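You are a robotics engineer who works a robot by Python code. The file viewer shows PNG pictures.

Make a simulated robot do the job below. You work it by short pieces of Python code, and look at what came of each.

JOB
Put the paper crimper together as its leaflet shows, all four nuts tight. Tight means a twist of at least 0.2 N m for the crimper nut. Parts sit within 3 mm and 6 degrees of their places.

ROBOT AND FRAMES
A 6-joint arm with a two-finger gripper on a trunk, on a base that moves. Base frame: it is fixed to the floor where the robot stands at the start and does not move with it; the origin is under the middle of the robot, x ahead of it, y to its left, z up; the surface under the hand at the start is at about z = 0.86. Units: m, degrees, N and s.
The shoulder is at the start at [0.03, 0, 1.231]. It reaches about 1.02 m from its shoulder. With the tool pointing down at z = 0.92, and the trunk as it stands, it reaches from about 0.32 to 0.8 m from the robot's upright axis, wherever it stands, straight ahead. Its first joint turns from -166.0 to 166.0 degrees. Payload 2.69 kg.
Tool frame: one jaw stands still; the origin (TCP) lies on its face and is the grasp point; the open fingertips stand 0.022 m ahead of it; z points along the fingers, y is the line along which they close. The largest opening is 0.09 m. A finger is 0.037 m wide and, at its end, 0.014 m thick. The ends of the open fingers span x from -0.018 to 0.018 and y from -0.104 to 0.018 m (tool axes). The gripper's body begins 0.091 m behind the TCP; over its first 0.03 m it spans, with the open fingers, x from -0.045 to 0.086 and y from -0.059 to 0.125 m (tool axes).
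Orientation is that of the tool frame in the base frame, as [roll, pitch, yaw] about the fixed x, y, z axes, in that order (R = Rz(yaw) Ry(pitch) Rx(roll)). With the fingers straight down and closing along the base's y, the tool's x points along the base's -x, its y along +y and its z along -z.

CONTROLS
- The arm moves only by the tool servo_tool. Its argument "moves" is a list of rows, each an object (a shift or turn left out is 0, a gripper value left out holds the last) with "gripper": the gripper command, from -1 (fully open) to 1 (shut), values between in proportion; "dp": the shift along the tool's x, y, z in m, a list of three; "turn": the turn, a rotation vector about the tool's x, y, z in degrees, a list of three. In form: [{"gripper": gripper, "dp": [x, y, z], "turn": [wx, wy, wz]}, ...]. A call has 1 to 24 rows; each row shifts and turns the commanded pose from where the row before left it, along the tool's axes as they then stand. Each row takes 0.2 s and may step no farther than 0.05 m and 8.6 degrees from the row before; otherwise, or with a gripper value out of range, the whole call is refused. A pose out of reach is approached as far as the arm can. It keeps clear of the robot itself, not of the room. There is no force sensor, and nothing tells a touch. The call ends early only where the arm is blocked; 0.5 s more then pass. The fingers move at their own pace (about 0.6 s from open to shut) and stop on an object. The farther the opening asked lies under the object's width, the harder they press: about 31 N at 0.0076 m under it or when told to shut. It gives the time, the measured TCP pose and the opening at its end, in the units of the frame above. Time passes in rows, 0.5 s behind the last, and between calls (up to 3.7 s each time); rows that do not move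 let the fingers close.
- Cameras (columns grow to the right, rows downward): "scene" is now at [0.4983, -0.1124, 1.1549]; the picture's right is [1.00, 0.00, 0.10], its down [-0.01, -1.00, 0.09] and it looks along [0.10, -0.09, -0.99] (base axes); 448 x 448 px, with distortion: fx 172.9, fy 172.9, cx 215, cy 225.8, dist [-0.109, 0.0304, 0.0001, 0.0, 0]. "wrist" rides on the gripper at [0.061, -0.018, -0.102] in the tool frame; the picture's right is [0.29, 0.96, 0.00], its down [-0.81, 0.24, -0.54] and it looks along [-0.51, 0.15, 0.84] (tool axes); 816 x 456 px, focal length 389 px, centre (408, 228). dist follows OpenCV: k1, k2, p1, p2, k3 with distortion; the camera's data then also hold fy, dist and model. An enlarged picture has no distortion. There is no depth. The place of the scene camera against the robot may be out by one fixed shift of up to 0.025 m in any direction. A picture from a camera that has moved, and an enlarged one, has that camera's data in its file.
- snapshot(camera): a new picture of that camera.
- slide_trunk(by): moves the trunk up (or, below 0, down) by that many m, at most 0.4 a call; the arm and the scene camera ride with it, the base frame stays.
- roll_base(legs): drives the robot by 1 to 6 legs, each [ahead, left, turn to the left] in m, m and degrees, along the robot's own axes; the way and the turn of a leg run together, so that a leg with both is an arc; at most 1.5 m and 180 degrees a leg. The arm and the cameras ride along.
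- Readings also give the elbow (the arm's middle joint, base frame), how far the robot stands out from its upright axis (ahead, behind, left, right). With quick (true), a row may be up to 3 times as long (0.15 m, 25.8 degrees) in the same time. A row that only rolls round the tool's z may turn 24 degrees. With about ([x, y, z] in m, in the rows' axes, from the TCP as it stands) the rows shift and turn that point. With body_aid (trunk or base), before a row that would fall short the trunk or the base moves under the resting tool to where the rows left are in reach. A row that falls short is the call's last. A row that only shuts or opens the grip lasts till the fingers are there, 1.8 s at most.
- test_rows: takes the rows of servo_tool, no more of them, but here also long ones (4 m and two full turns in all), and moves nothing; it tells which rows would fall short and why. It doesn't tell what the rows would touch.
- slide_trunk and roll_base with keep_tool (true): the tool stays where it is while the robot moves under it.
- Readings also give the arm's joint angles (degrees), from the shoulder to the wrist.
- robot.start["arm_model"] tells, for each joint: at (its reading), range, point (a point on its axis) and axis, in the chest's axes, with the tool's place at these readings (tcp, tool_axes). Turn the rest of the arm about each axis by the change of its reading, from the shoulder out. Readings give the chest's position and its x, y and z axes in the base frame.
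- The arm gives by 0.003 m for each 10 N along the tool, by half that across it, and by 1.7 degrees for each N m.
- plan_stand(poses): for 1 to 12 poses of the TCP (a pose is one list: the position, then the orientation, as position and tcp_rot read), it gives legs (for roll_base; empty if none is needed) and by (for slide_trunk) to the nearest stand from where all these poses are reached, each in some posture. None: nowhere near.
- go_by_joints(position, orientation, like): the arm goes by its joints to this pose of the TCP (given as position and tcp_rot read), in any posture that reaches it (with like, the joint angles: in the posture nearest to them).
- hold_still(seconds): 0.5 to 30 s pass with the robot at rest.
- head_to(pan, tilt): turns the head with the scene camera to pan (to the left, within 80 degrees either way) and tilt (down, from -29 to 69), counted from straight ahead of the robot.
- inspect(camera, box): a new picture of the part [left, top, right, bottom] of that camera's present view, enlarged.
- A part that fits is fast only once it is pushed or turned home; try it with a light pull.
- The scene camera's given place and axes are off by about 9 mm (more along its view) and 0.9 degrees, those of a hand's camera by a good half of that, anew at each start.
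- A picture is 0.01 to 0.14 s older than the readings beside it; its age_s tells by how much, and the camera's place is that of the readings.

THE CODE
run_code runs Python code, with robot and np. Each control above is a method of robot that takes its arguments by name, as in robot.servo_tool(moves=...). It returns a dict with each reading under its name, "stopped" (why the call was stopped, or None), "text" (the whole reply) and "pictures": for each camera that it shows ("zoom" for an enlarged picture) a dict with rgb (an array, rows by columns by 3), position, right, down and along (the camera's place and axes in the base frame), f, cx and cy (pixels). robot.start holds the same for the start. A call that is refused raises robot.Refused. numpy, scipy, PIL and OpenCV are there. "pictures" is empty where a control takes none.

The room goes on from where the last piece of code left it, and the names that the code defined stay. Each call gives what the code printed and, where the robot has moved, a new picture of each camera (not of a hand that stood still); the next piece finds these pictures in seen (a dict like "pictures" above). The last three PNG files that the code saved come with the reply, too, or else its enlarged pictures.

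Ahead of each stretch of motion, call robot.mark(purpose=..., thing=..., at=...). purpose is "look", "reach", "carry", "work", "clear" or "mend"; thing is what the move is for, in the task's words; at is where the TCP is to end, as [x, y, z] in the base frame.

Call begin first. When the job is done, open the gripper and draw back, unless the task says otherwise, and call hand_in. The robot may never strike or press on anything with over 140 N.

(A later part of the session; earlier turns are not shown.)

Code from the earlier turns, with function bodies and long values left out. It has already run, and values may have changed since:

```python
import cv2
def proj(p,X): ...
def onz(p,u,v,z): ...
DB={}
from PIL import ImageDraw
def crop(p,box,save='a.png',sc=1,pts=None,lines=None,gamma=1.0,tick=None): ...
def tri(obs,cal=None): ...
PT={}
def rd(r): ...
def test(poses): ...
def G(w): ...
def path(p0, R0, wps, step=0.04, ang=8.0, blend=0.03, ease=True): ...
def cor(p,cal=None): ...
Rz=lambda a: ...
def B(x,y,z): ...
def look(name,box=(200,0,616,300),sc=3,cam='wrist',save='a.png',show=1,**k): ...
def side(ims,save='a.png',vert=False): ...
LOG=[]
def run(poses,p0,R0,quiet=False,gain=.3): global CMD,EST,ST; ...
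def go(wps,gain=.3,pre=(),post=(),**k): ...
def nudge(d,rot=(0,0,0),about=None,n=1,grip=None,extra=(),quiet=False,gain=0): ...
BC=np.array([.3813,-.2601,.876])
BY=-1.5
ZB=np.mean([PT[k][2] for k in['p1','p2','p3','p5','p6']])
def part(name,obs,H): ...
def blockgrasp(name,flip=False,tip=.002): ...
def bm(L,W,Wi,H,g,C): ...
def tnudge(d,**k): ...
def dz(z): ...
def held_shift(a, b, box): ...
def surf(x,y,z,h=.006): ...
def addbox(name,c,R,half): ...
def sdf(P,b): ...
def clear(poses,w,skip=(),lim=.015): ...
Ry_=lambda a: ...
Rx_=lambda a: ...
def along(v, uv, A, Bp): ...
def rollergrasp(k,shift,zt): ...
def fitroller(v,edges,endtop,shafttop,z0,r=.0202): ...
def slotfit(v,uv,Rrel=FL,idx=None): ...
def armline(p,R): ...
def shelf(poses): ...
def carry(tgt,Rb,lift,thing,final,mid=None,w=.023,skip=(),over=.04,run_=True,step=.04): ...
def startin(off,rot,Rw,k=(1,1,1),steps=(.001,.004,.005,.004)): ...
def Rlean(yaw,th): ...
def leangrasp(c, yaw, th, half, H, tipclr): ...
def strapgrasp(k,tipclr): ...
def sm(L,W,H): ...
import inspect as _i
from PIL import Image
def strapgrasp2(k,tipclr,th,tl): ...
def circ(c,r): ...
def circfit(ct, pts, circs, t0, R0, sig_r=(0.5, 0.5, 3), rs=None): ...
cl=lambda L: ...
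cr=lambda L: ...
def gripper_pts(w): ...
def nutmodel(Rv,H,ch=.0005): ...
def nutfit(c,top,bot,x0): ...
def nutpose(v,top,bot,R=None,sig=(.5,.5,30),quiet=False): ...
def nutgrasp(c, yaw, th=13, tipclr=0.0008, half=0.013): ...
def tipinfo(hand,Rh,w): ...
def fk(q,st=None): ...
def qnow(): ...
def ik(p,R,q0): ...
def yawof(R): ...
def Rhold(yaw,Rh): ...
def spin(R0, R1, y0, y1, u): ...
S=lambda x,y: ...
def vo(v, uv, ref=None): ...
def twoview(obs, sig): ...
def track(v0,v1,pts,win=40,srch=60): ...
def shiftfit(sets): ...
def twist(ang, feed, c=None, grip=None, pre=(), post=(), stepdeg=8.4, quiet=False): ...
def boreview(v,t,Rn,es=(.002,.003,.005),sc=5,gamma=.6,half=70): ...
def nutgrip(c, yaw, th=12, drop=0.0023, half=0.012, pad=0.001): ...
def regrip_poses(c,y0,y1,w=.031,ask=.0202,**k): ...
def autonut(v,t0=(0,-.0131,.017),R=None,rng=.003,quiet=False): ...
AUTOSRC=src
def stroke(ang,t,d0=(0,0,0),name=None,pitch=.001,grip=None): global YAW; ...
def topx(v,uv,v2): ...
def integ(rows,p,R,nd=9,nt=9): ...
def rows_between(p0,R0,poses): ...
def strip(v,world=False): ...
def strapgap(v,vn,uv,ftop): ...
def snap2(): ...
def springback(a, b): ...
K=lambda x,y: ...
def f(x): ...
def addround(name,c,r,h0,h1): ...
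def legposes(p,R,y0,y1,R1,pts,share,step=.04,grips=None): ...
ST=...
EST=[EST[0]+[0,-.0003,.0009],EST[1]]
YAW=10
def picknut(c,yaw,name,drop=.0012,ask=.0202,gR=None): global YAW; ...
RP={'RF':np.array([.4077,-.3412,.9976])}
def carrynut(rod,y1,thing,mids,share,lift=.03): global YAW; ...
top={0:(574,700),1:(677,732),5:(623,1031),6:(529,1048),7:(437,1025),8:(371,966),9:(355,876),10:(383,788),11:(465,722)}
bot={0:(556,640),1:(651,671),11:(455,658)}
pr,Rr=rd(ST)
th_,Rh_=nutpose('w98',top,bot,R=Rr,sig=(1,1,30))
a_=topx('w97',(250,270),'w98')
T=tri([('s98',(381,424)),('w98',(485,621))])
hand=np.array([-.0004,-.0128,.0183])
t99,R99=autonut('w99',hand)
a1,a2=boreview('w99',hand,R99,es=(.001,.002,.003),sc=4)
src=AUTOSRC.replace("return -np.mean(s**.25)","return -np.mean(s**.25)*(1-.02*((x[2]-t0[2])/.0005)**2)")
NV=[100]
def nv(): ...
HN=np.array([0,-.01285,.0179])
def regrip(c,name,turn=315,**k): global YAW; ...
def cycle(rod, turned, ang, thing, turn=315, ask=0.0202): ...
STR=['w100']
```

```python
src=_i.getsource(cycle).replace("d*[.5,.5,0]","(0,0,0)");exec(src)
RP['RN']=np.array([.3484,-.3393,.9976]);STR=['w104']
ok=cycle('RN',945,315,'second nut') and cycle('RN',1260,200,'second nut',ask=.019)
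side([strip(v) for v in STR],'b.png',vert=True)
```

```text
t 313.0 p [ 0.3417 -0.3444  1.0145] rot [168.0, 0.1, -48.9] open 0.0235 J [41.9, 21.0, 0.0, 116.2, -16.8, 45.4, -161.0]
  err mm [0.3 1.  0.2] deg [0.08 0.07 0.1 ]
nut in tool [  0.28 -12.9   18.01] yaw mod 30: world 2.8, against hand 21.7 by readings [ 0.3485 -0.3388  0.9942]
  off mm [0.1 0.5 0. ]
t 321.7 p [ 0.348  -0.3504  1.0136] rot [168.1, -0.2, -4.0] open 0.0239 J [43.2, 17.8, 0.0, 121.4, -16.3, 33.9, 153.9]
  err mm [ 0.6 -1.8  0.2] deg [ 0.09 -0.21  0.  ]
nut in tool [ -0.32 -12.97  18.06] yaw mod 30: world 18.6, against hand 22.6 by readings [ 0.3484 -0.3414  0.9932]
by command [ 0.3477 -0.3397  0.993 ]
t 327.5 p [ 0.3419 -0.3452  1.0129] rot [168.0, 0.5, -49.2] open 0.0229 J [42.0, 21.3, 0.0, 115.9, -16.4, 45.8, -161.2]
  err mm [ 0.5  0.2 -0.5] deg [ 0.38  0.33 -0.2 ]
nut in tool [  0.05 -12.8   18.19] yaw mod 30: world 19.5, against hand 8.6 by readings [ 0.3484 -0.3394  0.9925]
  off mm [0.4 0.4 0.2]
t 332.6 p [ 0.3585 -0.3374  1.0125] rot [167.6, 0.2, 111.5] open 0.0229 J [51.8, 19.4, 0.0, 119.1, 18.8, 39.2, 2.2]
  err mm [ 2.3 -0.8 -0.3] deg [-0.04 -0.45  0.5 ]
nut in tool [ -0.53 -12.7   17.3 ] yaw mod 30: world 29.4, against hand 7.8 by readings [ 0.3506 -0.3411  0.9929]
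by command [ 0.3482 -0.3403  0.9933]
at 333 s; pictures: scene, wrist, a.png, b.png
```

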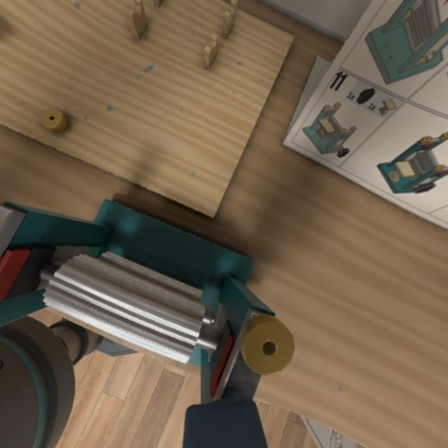

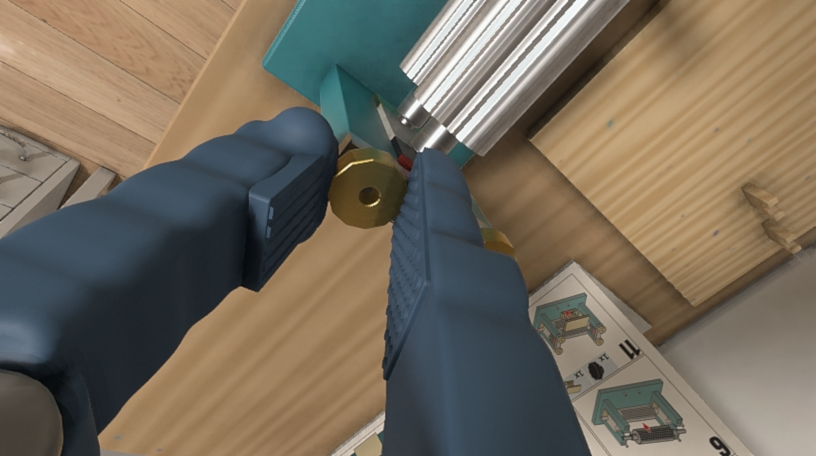

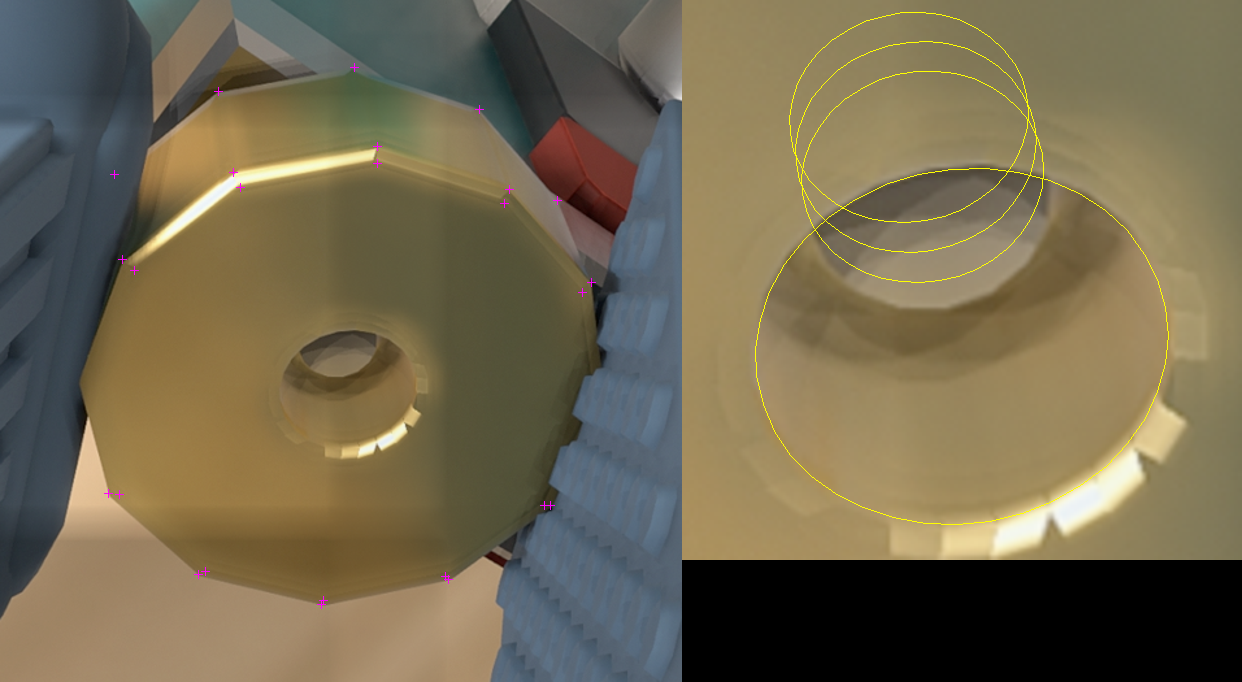

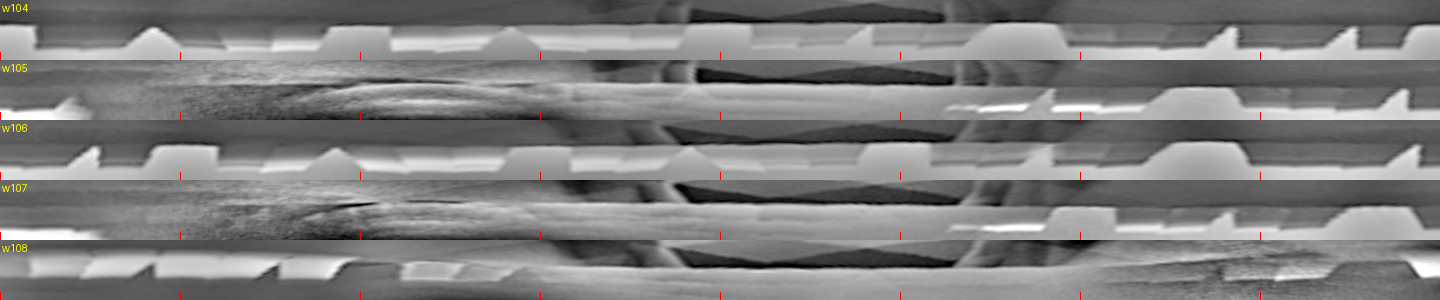

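```python
t=DB['w108']['nut'][:3]*[1,1,0]+[0,0,.0179]
robot.mark(purpose='work',thing='second nut',at=nutgrip(EST[0]+EST[1]@t,YAW-45)[0].tolist())
v=nv();stroke(-45,t,(0,0,0),v);side([strip(x) for x in('w108',v)],'b.png',vert=True)
```

```text
t 334.1 p [ 0.3581 -0.3442  1.0137] rot [167.9, -0.1, 66.6] open 0.0229 J [49.2, 16.8, 0.0, 123.2, 11.2, 29.4, 55.0]
  err mm [ 1.7 -0.9  1. ] deg [ 0.05 -0.13  0.6 ]
nut in tool [ -0.63 -12.64  17.41] yaw mod 30: world 16.1, against hand 9.5 by readings [ 0.3499 -0.3413  0.994 ]
by command [ 0.3482 -0.3403  0.9931]
at 334 s; pictures: scene, wrist, a.png, b.png
```

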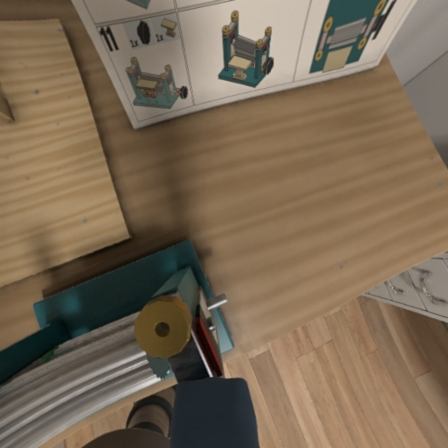

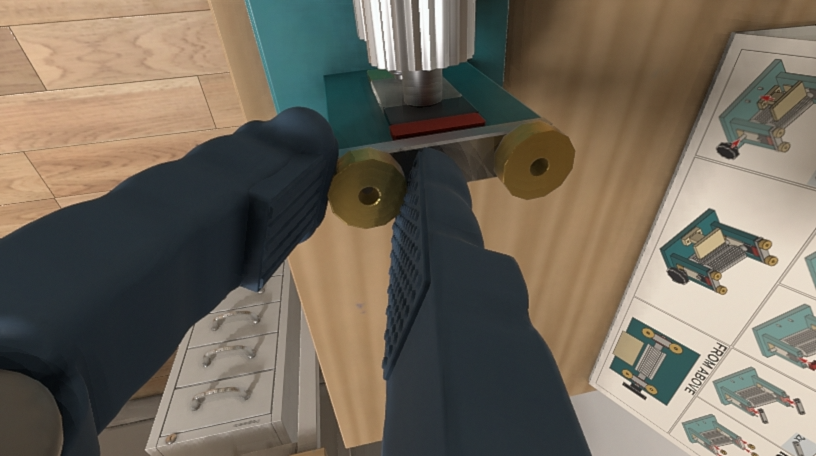

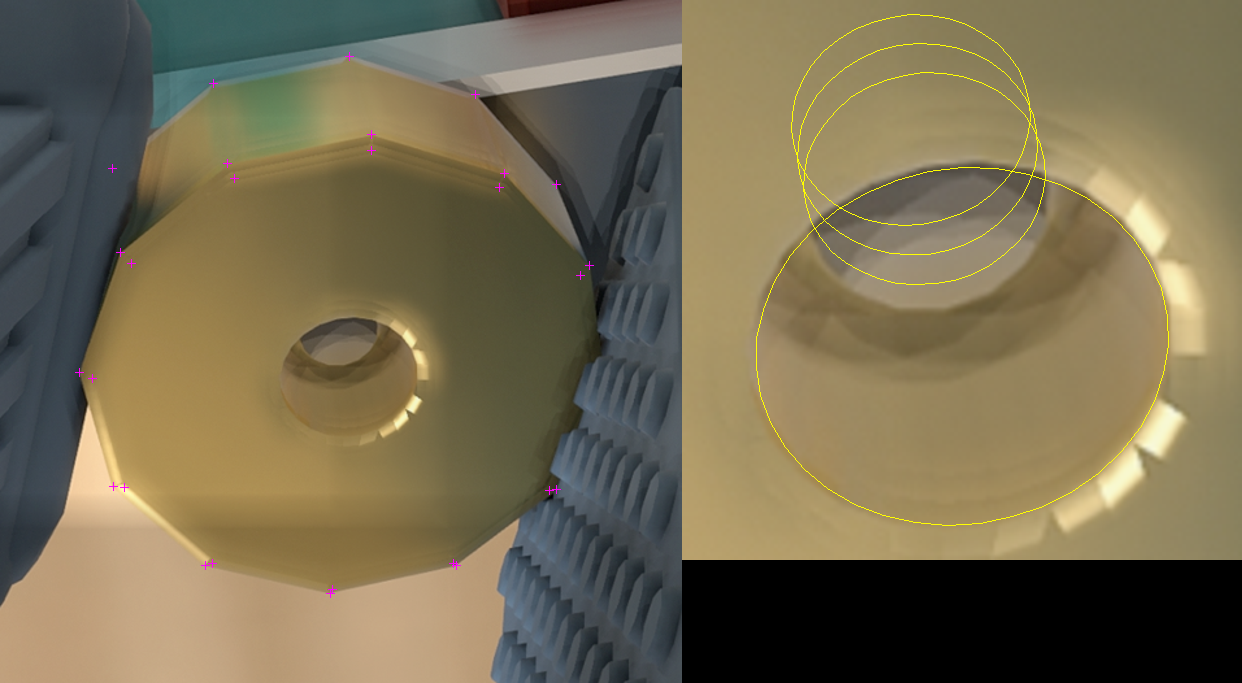

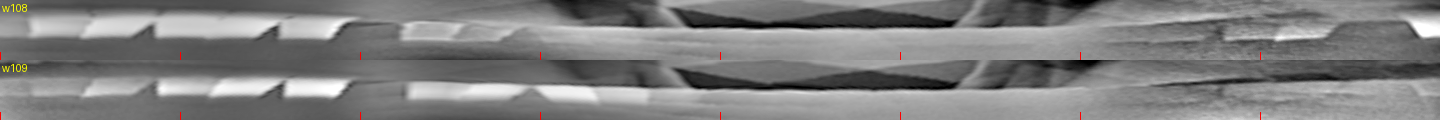

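```python
look('s109',box=(10,180,260,380),sc=5,cam='scene',save='a.png')
look('w109l',box=(590,190,816,420),sc=6,save='b.png')
```

```text
at 334 s; pictures: a.png, b.png
```

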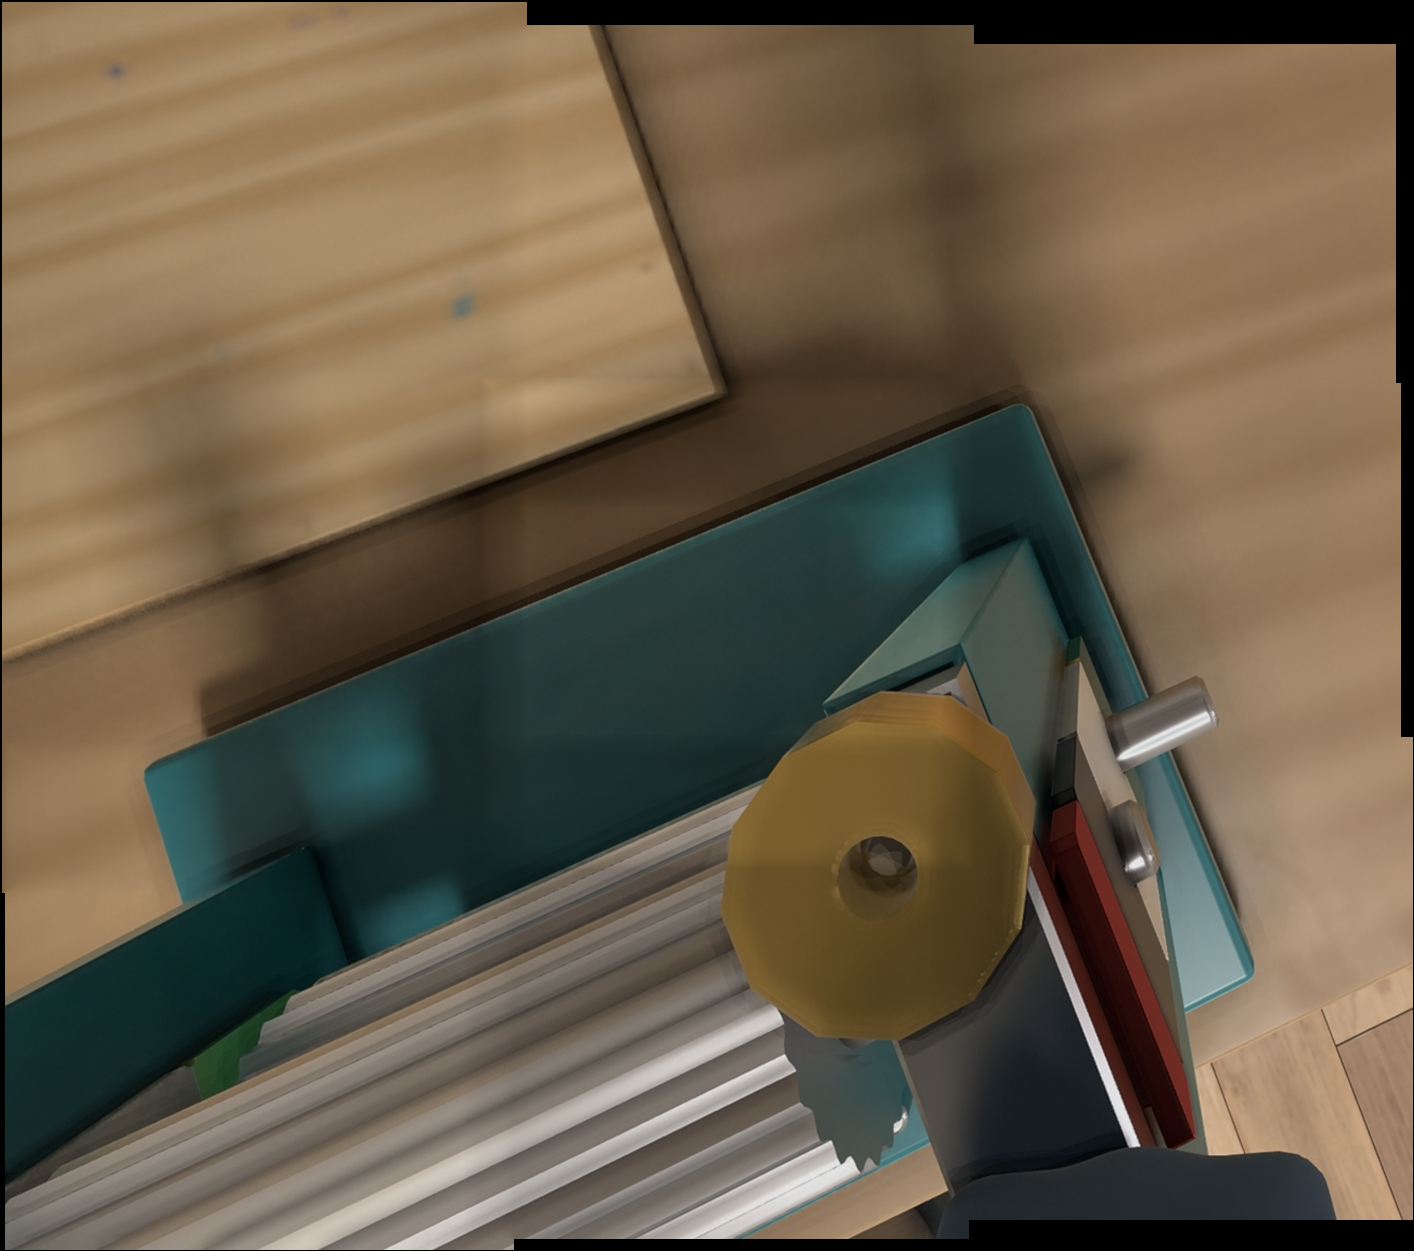

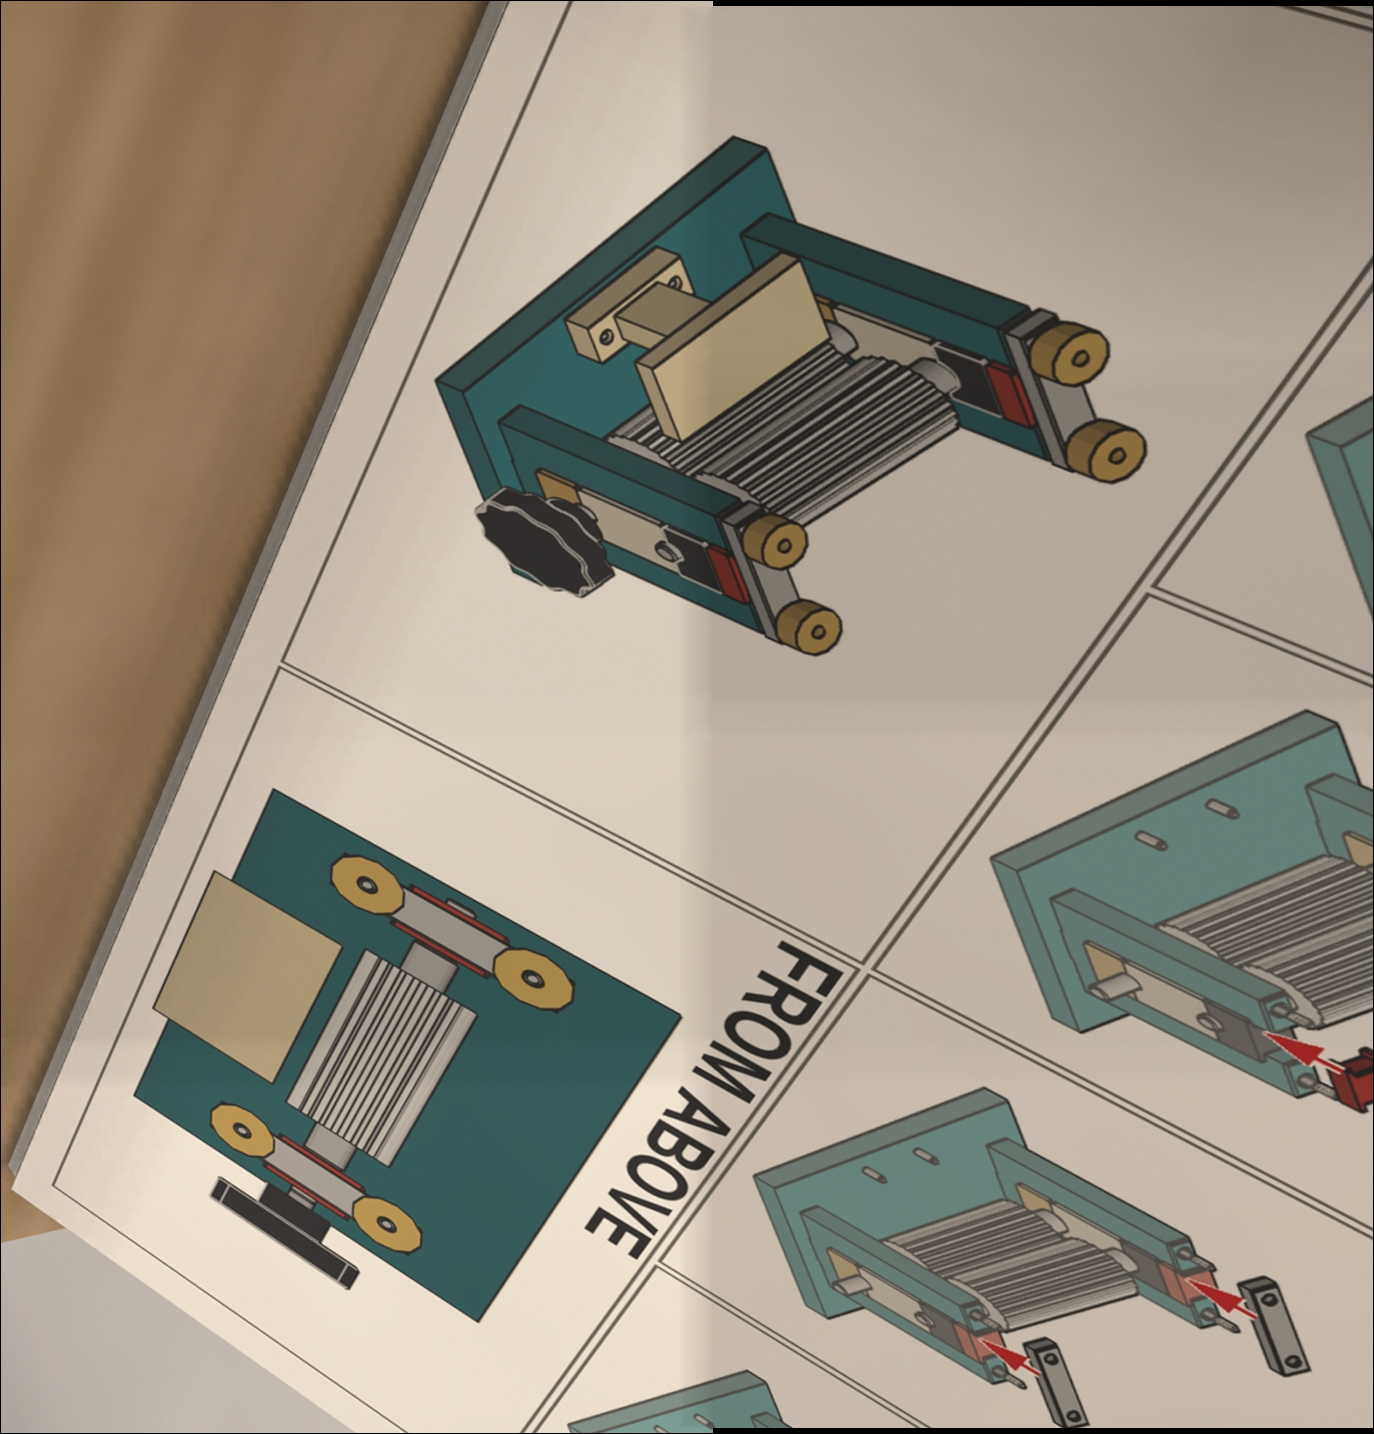

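```python
c=cor('s109')
for n,uv_,z in(('far left',(144,772),.876),('far right',(1027,403),.876),('near right',(1255,975),.876),('board',(716,388),ZB)):
    P=onz(c,*uv_,z);print(n,P,np.round(Rz(-BY)@(P-BC)*1e3,1))
t=DB['w109']['nut'][:3]*[1,1,0]+[0,0,.0179]
robot.mark(purpose='work',thing='second nut',at=nutgrip(EST[0]+EST[1]@t,YAW-12)[0].tolist())
p,R=EST;c=p+R@t
run([(p,R,1)]+[(c+Rz(-4*i)@(p-c),Rz(-4*i)@R) for i in(1,2,3)],p,R,gain=0);YAW-=12
v=nv();look(v,box=(270,90,480,280),sc=5,save=None);autonut(v,t);side([DB['w109']['nutim'],DB[v]['nutim']]);side([strip(x,True) for x in('w108','w109',v)],'b.png',vert=True)
```

```text
far left [ 0.4518 -0.1646  0.876 ] [68.  97.3  0. ]
far right [ 0.4469 -0.3633  0.876 ] [  68.3 -101.4    0. ]
near right [ 0.3091 -0.3584  0.876 ] [ -69.6 -100.2    0. ]
board [ 0.4805 -0.2979  0.8706] [100.2 -35.2  -5.4]
t 335.4 p [ 0.3577 -0.3454  1.012 ] rot [167.8, -0.2, 54.6] open 0.0227 J [48.0, 16.5, 0.0, 123.6, 5.9, 28.0, 72.4]
  err mm [ 2.  -0.5 -0.7] deg [ 0.05 -0.28  0.6 ]
nut in tool [ -0.66 -12.57  17.47] yaw mod 30: world 4.3, against hand 9.8 by readings [ 0.3504 -0.3409  0.9923]
at 335 s; pictures: scene, wrist, a.png, b.png
```

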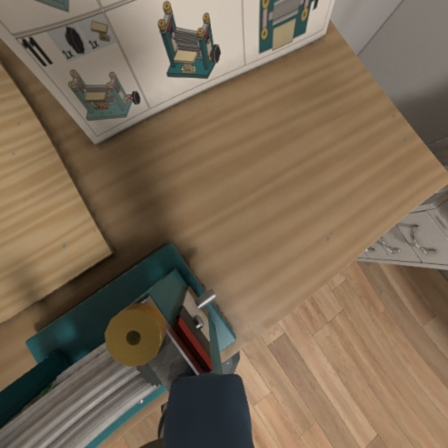

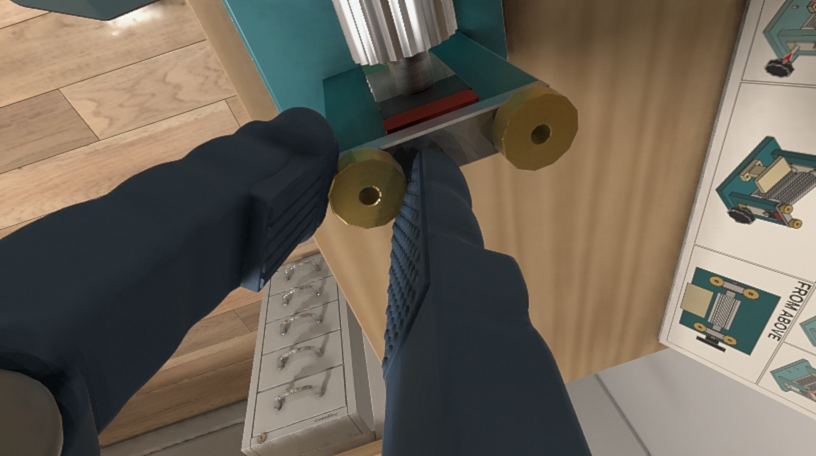

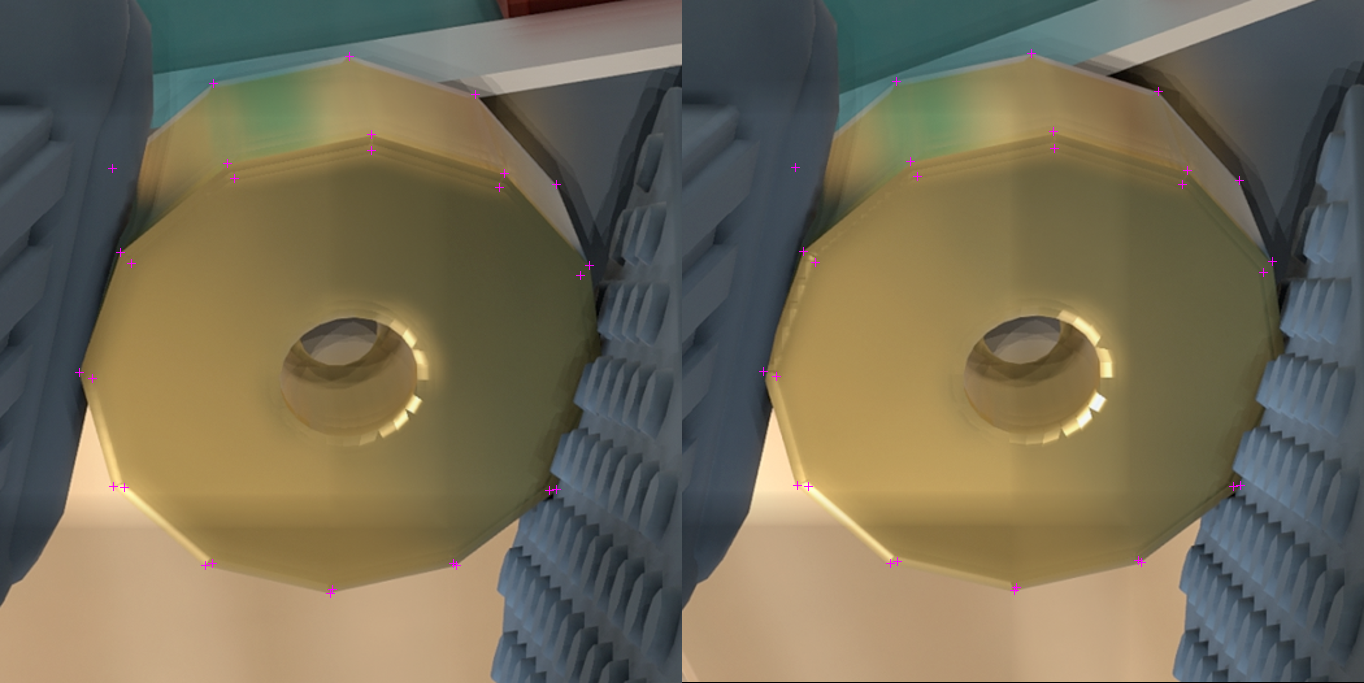

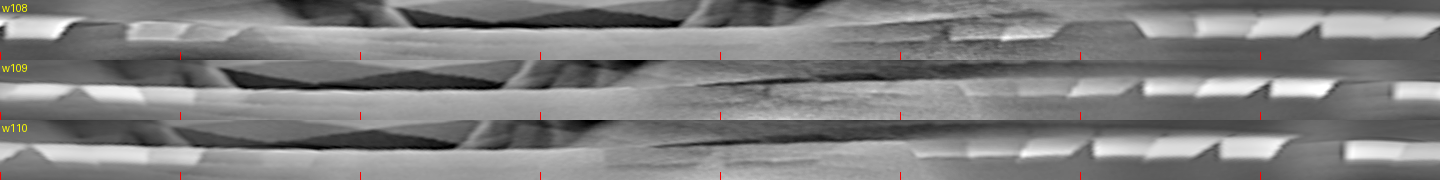

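```python
robot.mark(purpose='work',thing='second nut',at=nutgrip(EST[0]+EST[1]@t,YAW-20)[0].tolist())
v=nv();stroke(-20,t,(.0006,0,0),v);side([strip(x,True) for x in('w109','w110',v)],'b.png',vert=True)
```

```text
t 336.5 p [ 0.355  -0.347   1.0129] rot [167.9, 0.0, 34.4] open 0.0227 J [46.0, 16.5, 0.0, 123.6, -4.3, 27.8, 103.2]
  err mm [0.8 0.1 0.2] deg [-0.08 -0.06  0.4 ]
nut in tool [ -0.95 -12.65  18.38] yaw mod 30: world 14.4, against hand 10.0 by readings [ 0.3494 -0.3405  0.9923]
by command [ 0.3487 -0.3406  0.992 ]
at 336 s; pictures: scene, wrist, a.png, b.png
```

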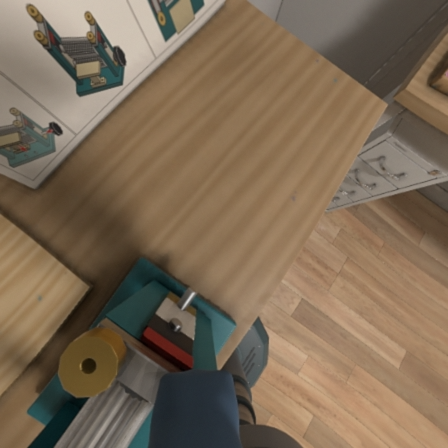

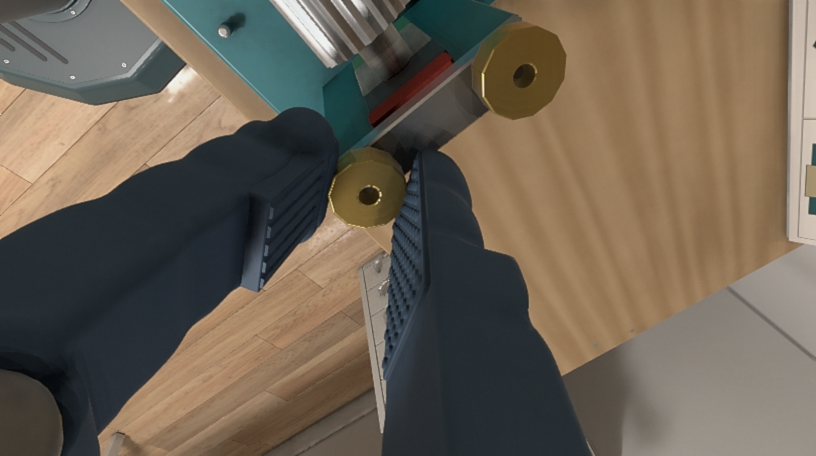

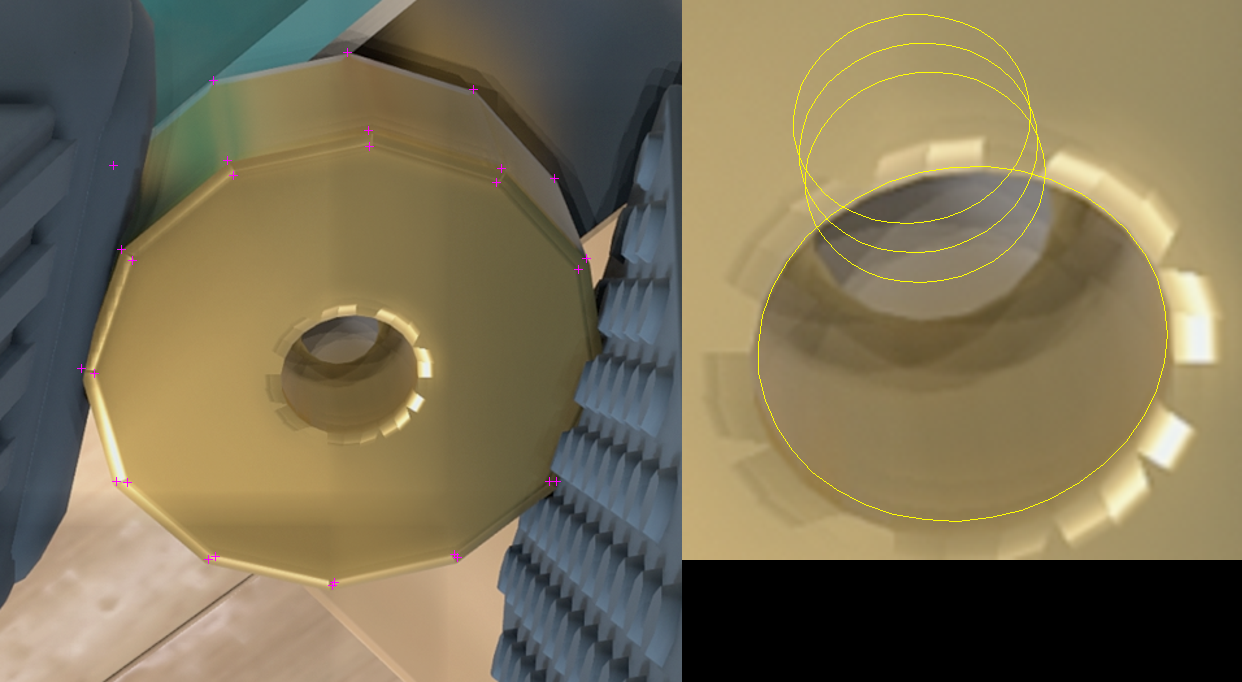

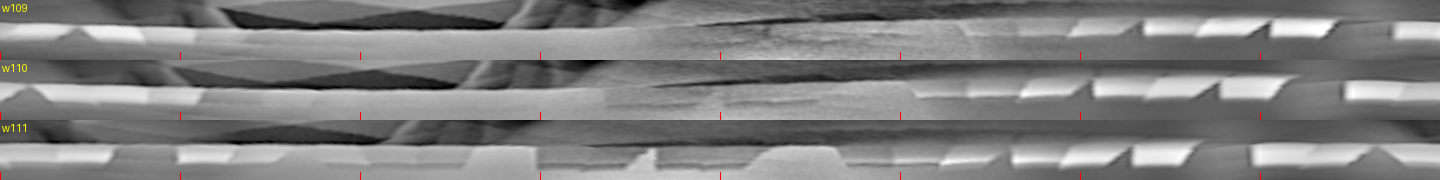

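```python
def torque(a_,b_,dcmd,t):
    x=springback(a_,b_);F=-(x[3:]-dcmd)*[6700,6700,3300];r=EST[1]@t;Tz=-np.degrees(x[2])/1.7
    print('force on hand',np.round(F,1),'twist about TCP %.2f, on the nut %.2f N m'%(Tz,Tz-(r[0]*F[1]-r[1]*F[0])));return x
def letgo(thing,t):
    a_=snap2();p,R=EST;hy=Rz(YAW)[:,1];d=hy*.0015
    robot.mark(purpose='clear',thing=thing,at=(p+hy*.0025+[0,0,.022]).tolist())
    run([(p+d,R,G(.034))],p,R,gain=0);b_=snap2();torque(a_,b_,d,t)
    v=nv();look(v,box=(270,90,480,280),sc=5,save=None);autonut(v,t+[0,-.0015,0]);side([DB[v]['nutim']]);return v
v=letgo('second nut',t)
side([strip(x,True) for x in('w111',v)],'b.png',vert=True)
```

```text
t 337.5 p [ 0.354  -0.3496  1.0124] rot [168.0, 0.0, 33.9] open 0.0341 J [46.0, 16.7, 0.0, 123.5, -4.4, 27.9, 103.7]
  err mm [-1.1 -1.2 -0.3] deg [-0.   0.  -0.1]
148 turn deg [ 0.105  0.079 -0.603] shift mm [-1.25 -2.03 -0.99] med res 0.09
force on hand [14.   5.3  3.3] twist about TCP 0.35, on the nut 0.48 N m
nut in tool [ -0.21 -13.41  18.  ] yaw mod 30: world 13.6, against hand 9.7 by readings [ 0.3486 -0.3419  0.992 ]
at 337 s; pictures: scene, wrist, a.png, b.png
```

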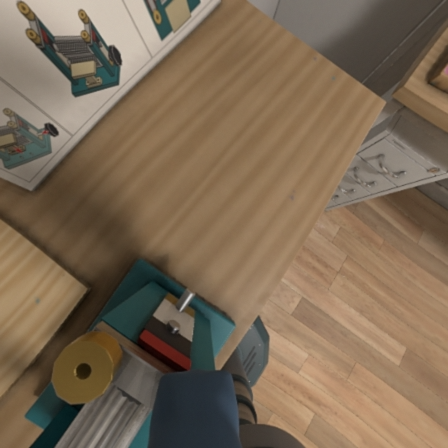

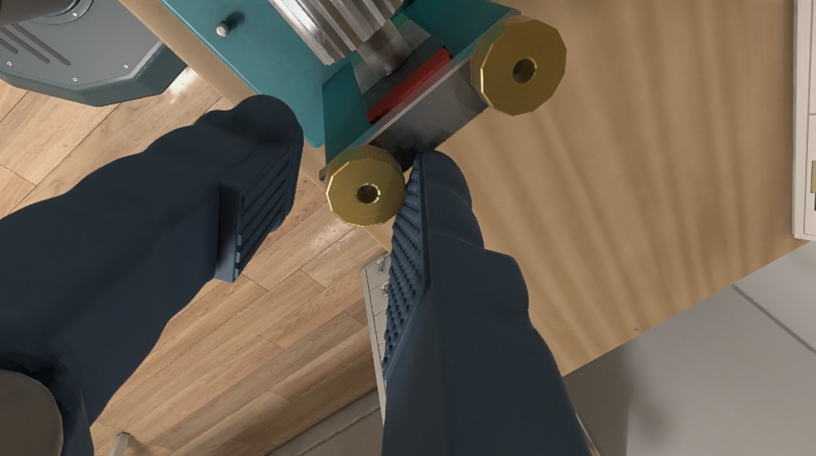

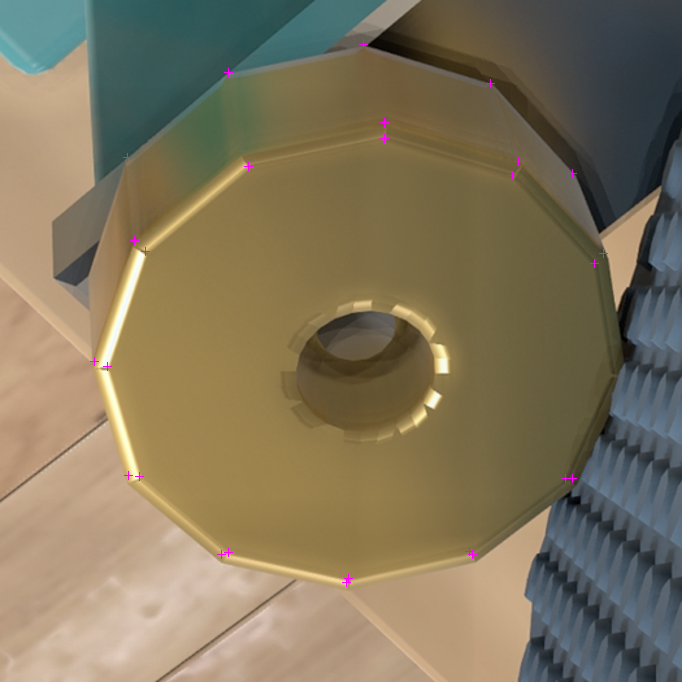

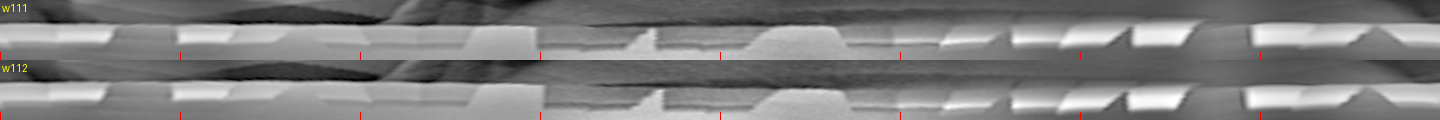

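```python
def wstrip(v,uv,z=ZB+.0128):
    c=cor(v);C=onz(c,*uv,z)
    A,Rr=np.meshgrid(np.radians(np.arange(0,360,.25)),np.linspace(.0026,.0048,60))
    P=np.stack([Rr*np.cos(A),Rr*np.sin(A),0*A],-1).reshape(-1,3)+C
    uv=proj(c,P).reshape(60,-1,2).astype(np.float32);s=cv2.remap(c['rgb'],uv[...,0],uv[...,1],cv2.INTER_CUBIC).astype(float).mean(2)
    s=np.log(s+5);s=np.clip(s,np.median(s[45:])-.15,9);s-=np.median(s[50:]);im=Image.fromarray(np.clip(128+500*s,0,255).astype(np.uint8)).convert('RGB');dr=ImageDraw.Draw(im);dr.text((2,2),v,fill=(255,255,0))
    for a_ in range(0,360,45): dr.line([a_*4,52,a_*4,60],fill=(255,0,0))
    print(v,C);return im
crop('s96',[0,0,DB['s96']['rgb'].shape[1],DB['s96']['rgb'].shape[0]],'b.png',.8)
side([strip('w89'),wstrip('s72n1',(226,235)),wstrip('s31',(1164,652))],'a.png',vert=True)
c=cor('s72n1');print([np.round(np.degrees(np.arctan2(*(onz(c,x/2,y/2,ZB+.0125)-onz(c,226,235,ZB+.013))[1::-1]))%30,1) for x,y in((457,206),(611,238),(722,334),(761,463),(447,740),(292,703),(180,610),(141,475),(183,343),(302,241))])
c=cor('s31');print([np.round(np.degrees(np.arctan2(*(onz(c,x+400,y,ZB+.0125)-onz(c,1164,652,ZB+.013))[1::-1]))%30,1) for x,y in((738,567),(787,560),(830,578),(854,614),(853,662),(831,706),(792,734),(743,742),(699,725),(673,688),(671,641),(695,596))])
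```

```text
s72n1 [ 0.526  -0.0553  0.8834]
s31 [0.8152 0.0714 0.8834]
[np.float64(20.7), np.float64(21.2), np.float64(20.8), np.float64(20.6), np.float64(16.9), np.float64(16.0), np.float64(16.4), np.float64(16.6), np.float64(18.5), np.float64(19.3)]
[np.float64(21.2), np.float64(20.1), np.float64(19.4), np.float64(20.7), np.float64(20.7), np.float64(21.9), np.float64(24.7), np.float64(25.2), np.float64(24.7), np.float64(24.2), np.float64(23.7), np.float64(22.5)]
at 337 s; pictures: b.png, a.png
```

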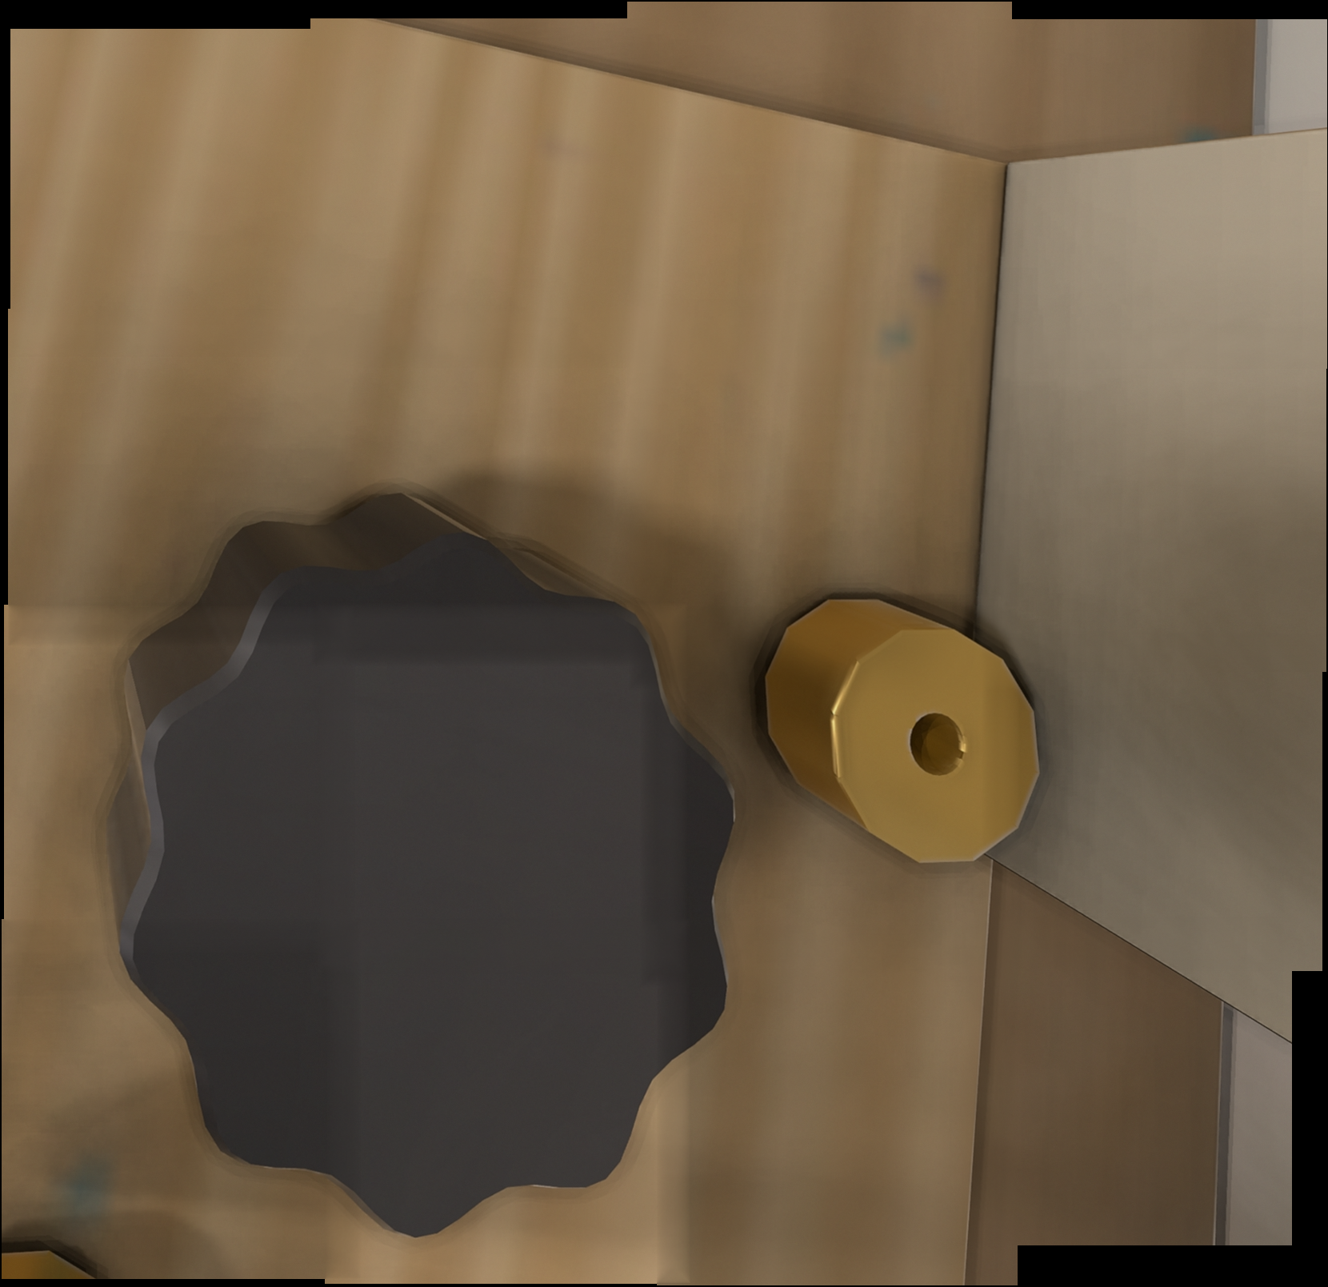

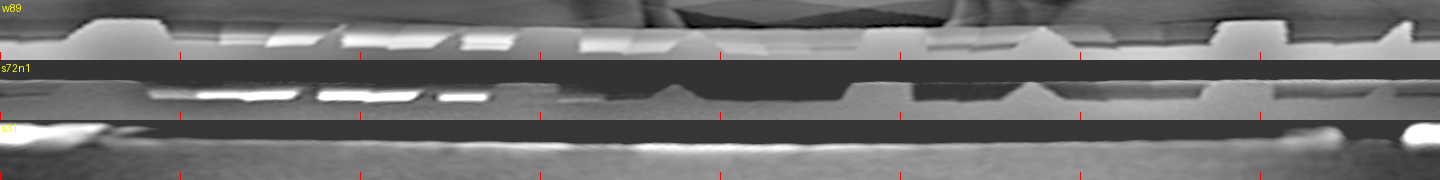

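```python
addround('nutRN',(.3486,-.34),.013,.9895,1.0026);PT['n1']=np.array([.526,-.0553,ZB+.003])
def tonut(g,Rg,y1,thing,mids,share,prev,c,appr=None):
    global YAW
    p,R=EST;hy=Rz(YAW)[:,1];e=p+hy*.001+[0,0,.022]
    app=g+Rz(y1)[:,1]*.004+[0,0,.0145]
    w=legposes(e,R,YAW,y1,Rg,mids+[app+(appr if appr is not None else np.array([0,0,.012])),app],share+[1,1])
    ps0=[(p+hy*.001+[0,0,.01],R),(e,R)];ps=ps0+path(e,R,w,blend=.03,step=.04);sh=shelf(ps);ts_=test(ps)
    print(clear(ps[1:],.034,skip=('bench',),lim=.02),len(ps),sh,ts_)
    if int(sh.split()[1].split('@')[0])<60 or not ts_.startswith('every'): print('not run');return
    robot.mark(purpose='clear',thing=prev,at=e.tolist())
    if not run(ps0,p,R,gain=0,quiet=True): return
    robot.mark(purpose='reach',thing=thing,at=g.tolist())
    go(w,blend=.03,step=.04);YAW=y1
    v=nv();look(v,box=(270,70,480,260),sc=5,save=None);t0=Rg.T@(c-app);exec(AUTOSRC.replace('def autonut','def autonut0'),globals());t,Rn=autonut0(v,t0,rng=.004)
    side([DB[v]['nutim']]);side([strip('w89'),strip(v)],'b.png',vert=True);print(v,'by command',EST[0]+EST[1]@t);return t
g,Rg=nutgrip(PT['n1'],-4.5,drop=.0012)
t=tonut(g,Rg,-4.5,'third nut',[(.42,-.27,1.05),(.50,-.14,1.035)],[.35,.72],'second nut',PT['n1'],appr=np.array([0,0,.03]))
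```

```text
n1b-fixed 6.4@20; n1c-fixed 6.4@20; n1b-moving 8.4@20; n1c-moving 8.4@20; n1a-fixed 10.5@20; nutRNa-fixed 12.1@0; nutRNc-fixed 12.1@0; nutRNb-fixed 12.6@0; n1a-moving 12.8@20; board-moving 15.2@20; nutRNa-moving 15.7@0; nutRNc-moving 15.7@0; nutRNb-moving 16.2@0; board-fixed 16.3@20; nutRFa-fixed 18.4@2; nutRFc-fixed 18.4@2; nutRFb-fixed 19.7@1 22 shelf 193@16 every row is in reach
t 342.8 p [ 0.5271 -0.0419  0.9099] rot [168.1, 0.1, 175.5] open 0.0341 J [10.5, 35.2, 0.0, 112.9, 21.0, 34.9, -23.6]
  err mm [0.1 0.7 1.4] deg [-0.11 -0.09 -0.  ]
nut in tool [ -0.53 -19.57  31.98] yaw mod 30: world 18.8, against hand 23.2 by readings [ 0.5267 -0.0545  0.8746]
w113 by command [ 0.5266 -0.0549  0.8736]
at 343 s; pictures: scene, wrist, a.png, b.png
```

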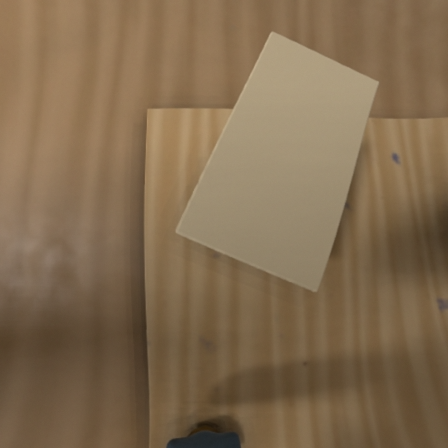

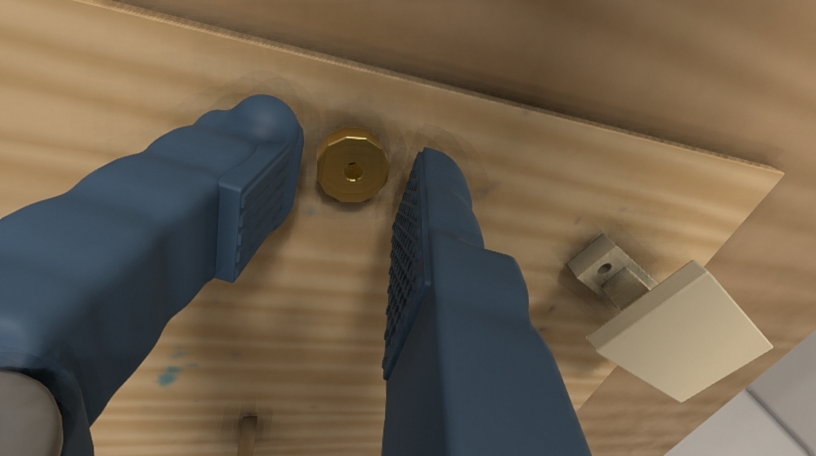

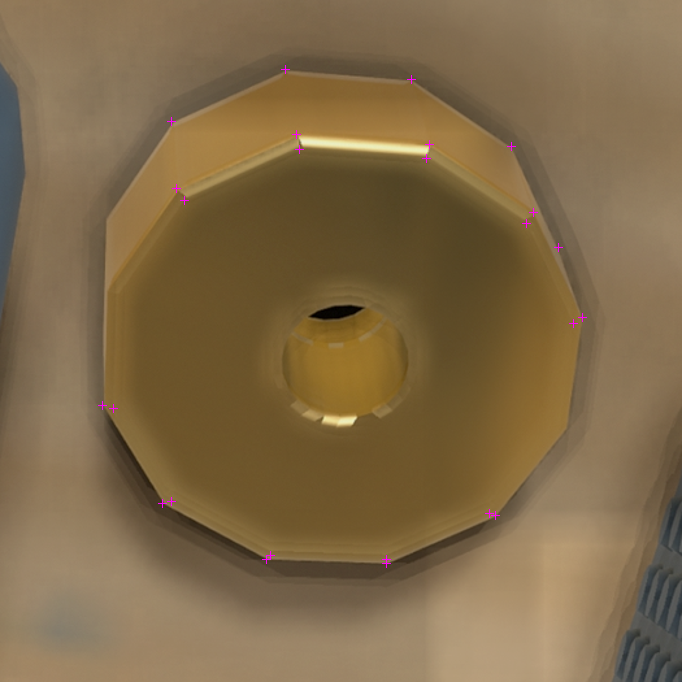

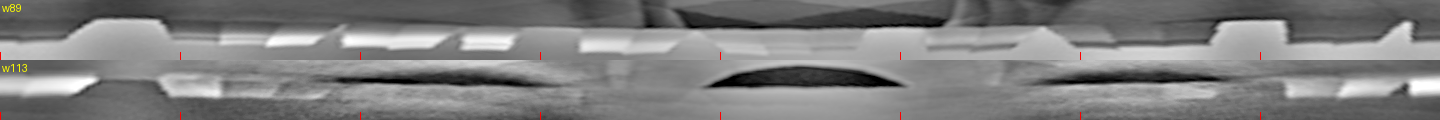

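```python
look('w113t',box=(550,220,790,415),sc=6,save='b.png');look('s113t',box=(160,20,395,305),sc=4,cam='scene',save='c.png')
v=nv();hand,Rh=picknut(EST[0]+EST[1]@t,-4.5,v)
```

```text
t 344.4 p [ 0.5272 -0.0456  0.892 ] rot [168.2, 0.0, 175.4] open 0.0233 J [10.8, 37.0, 0.0, 112.7, 21.7, 33.3, -24.7]
  err mm [-0.1 -0.1 -1.9] deg [-0.2   0.02 -0.1 ]
nut in tool [ -0.24 -12.82  17.55] yaw mod 30: world 18.7, against hand 23.3 by readings [ 0.5267 -0.0546  0.8722]
at 344 s; pictures: scene, wrist, b.png, c.png, a.png
```

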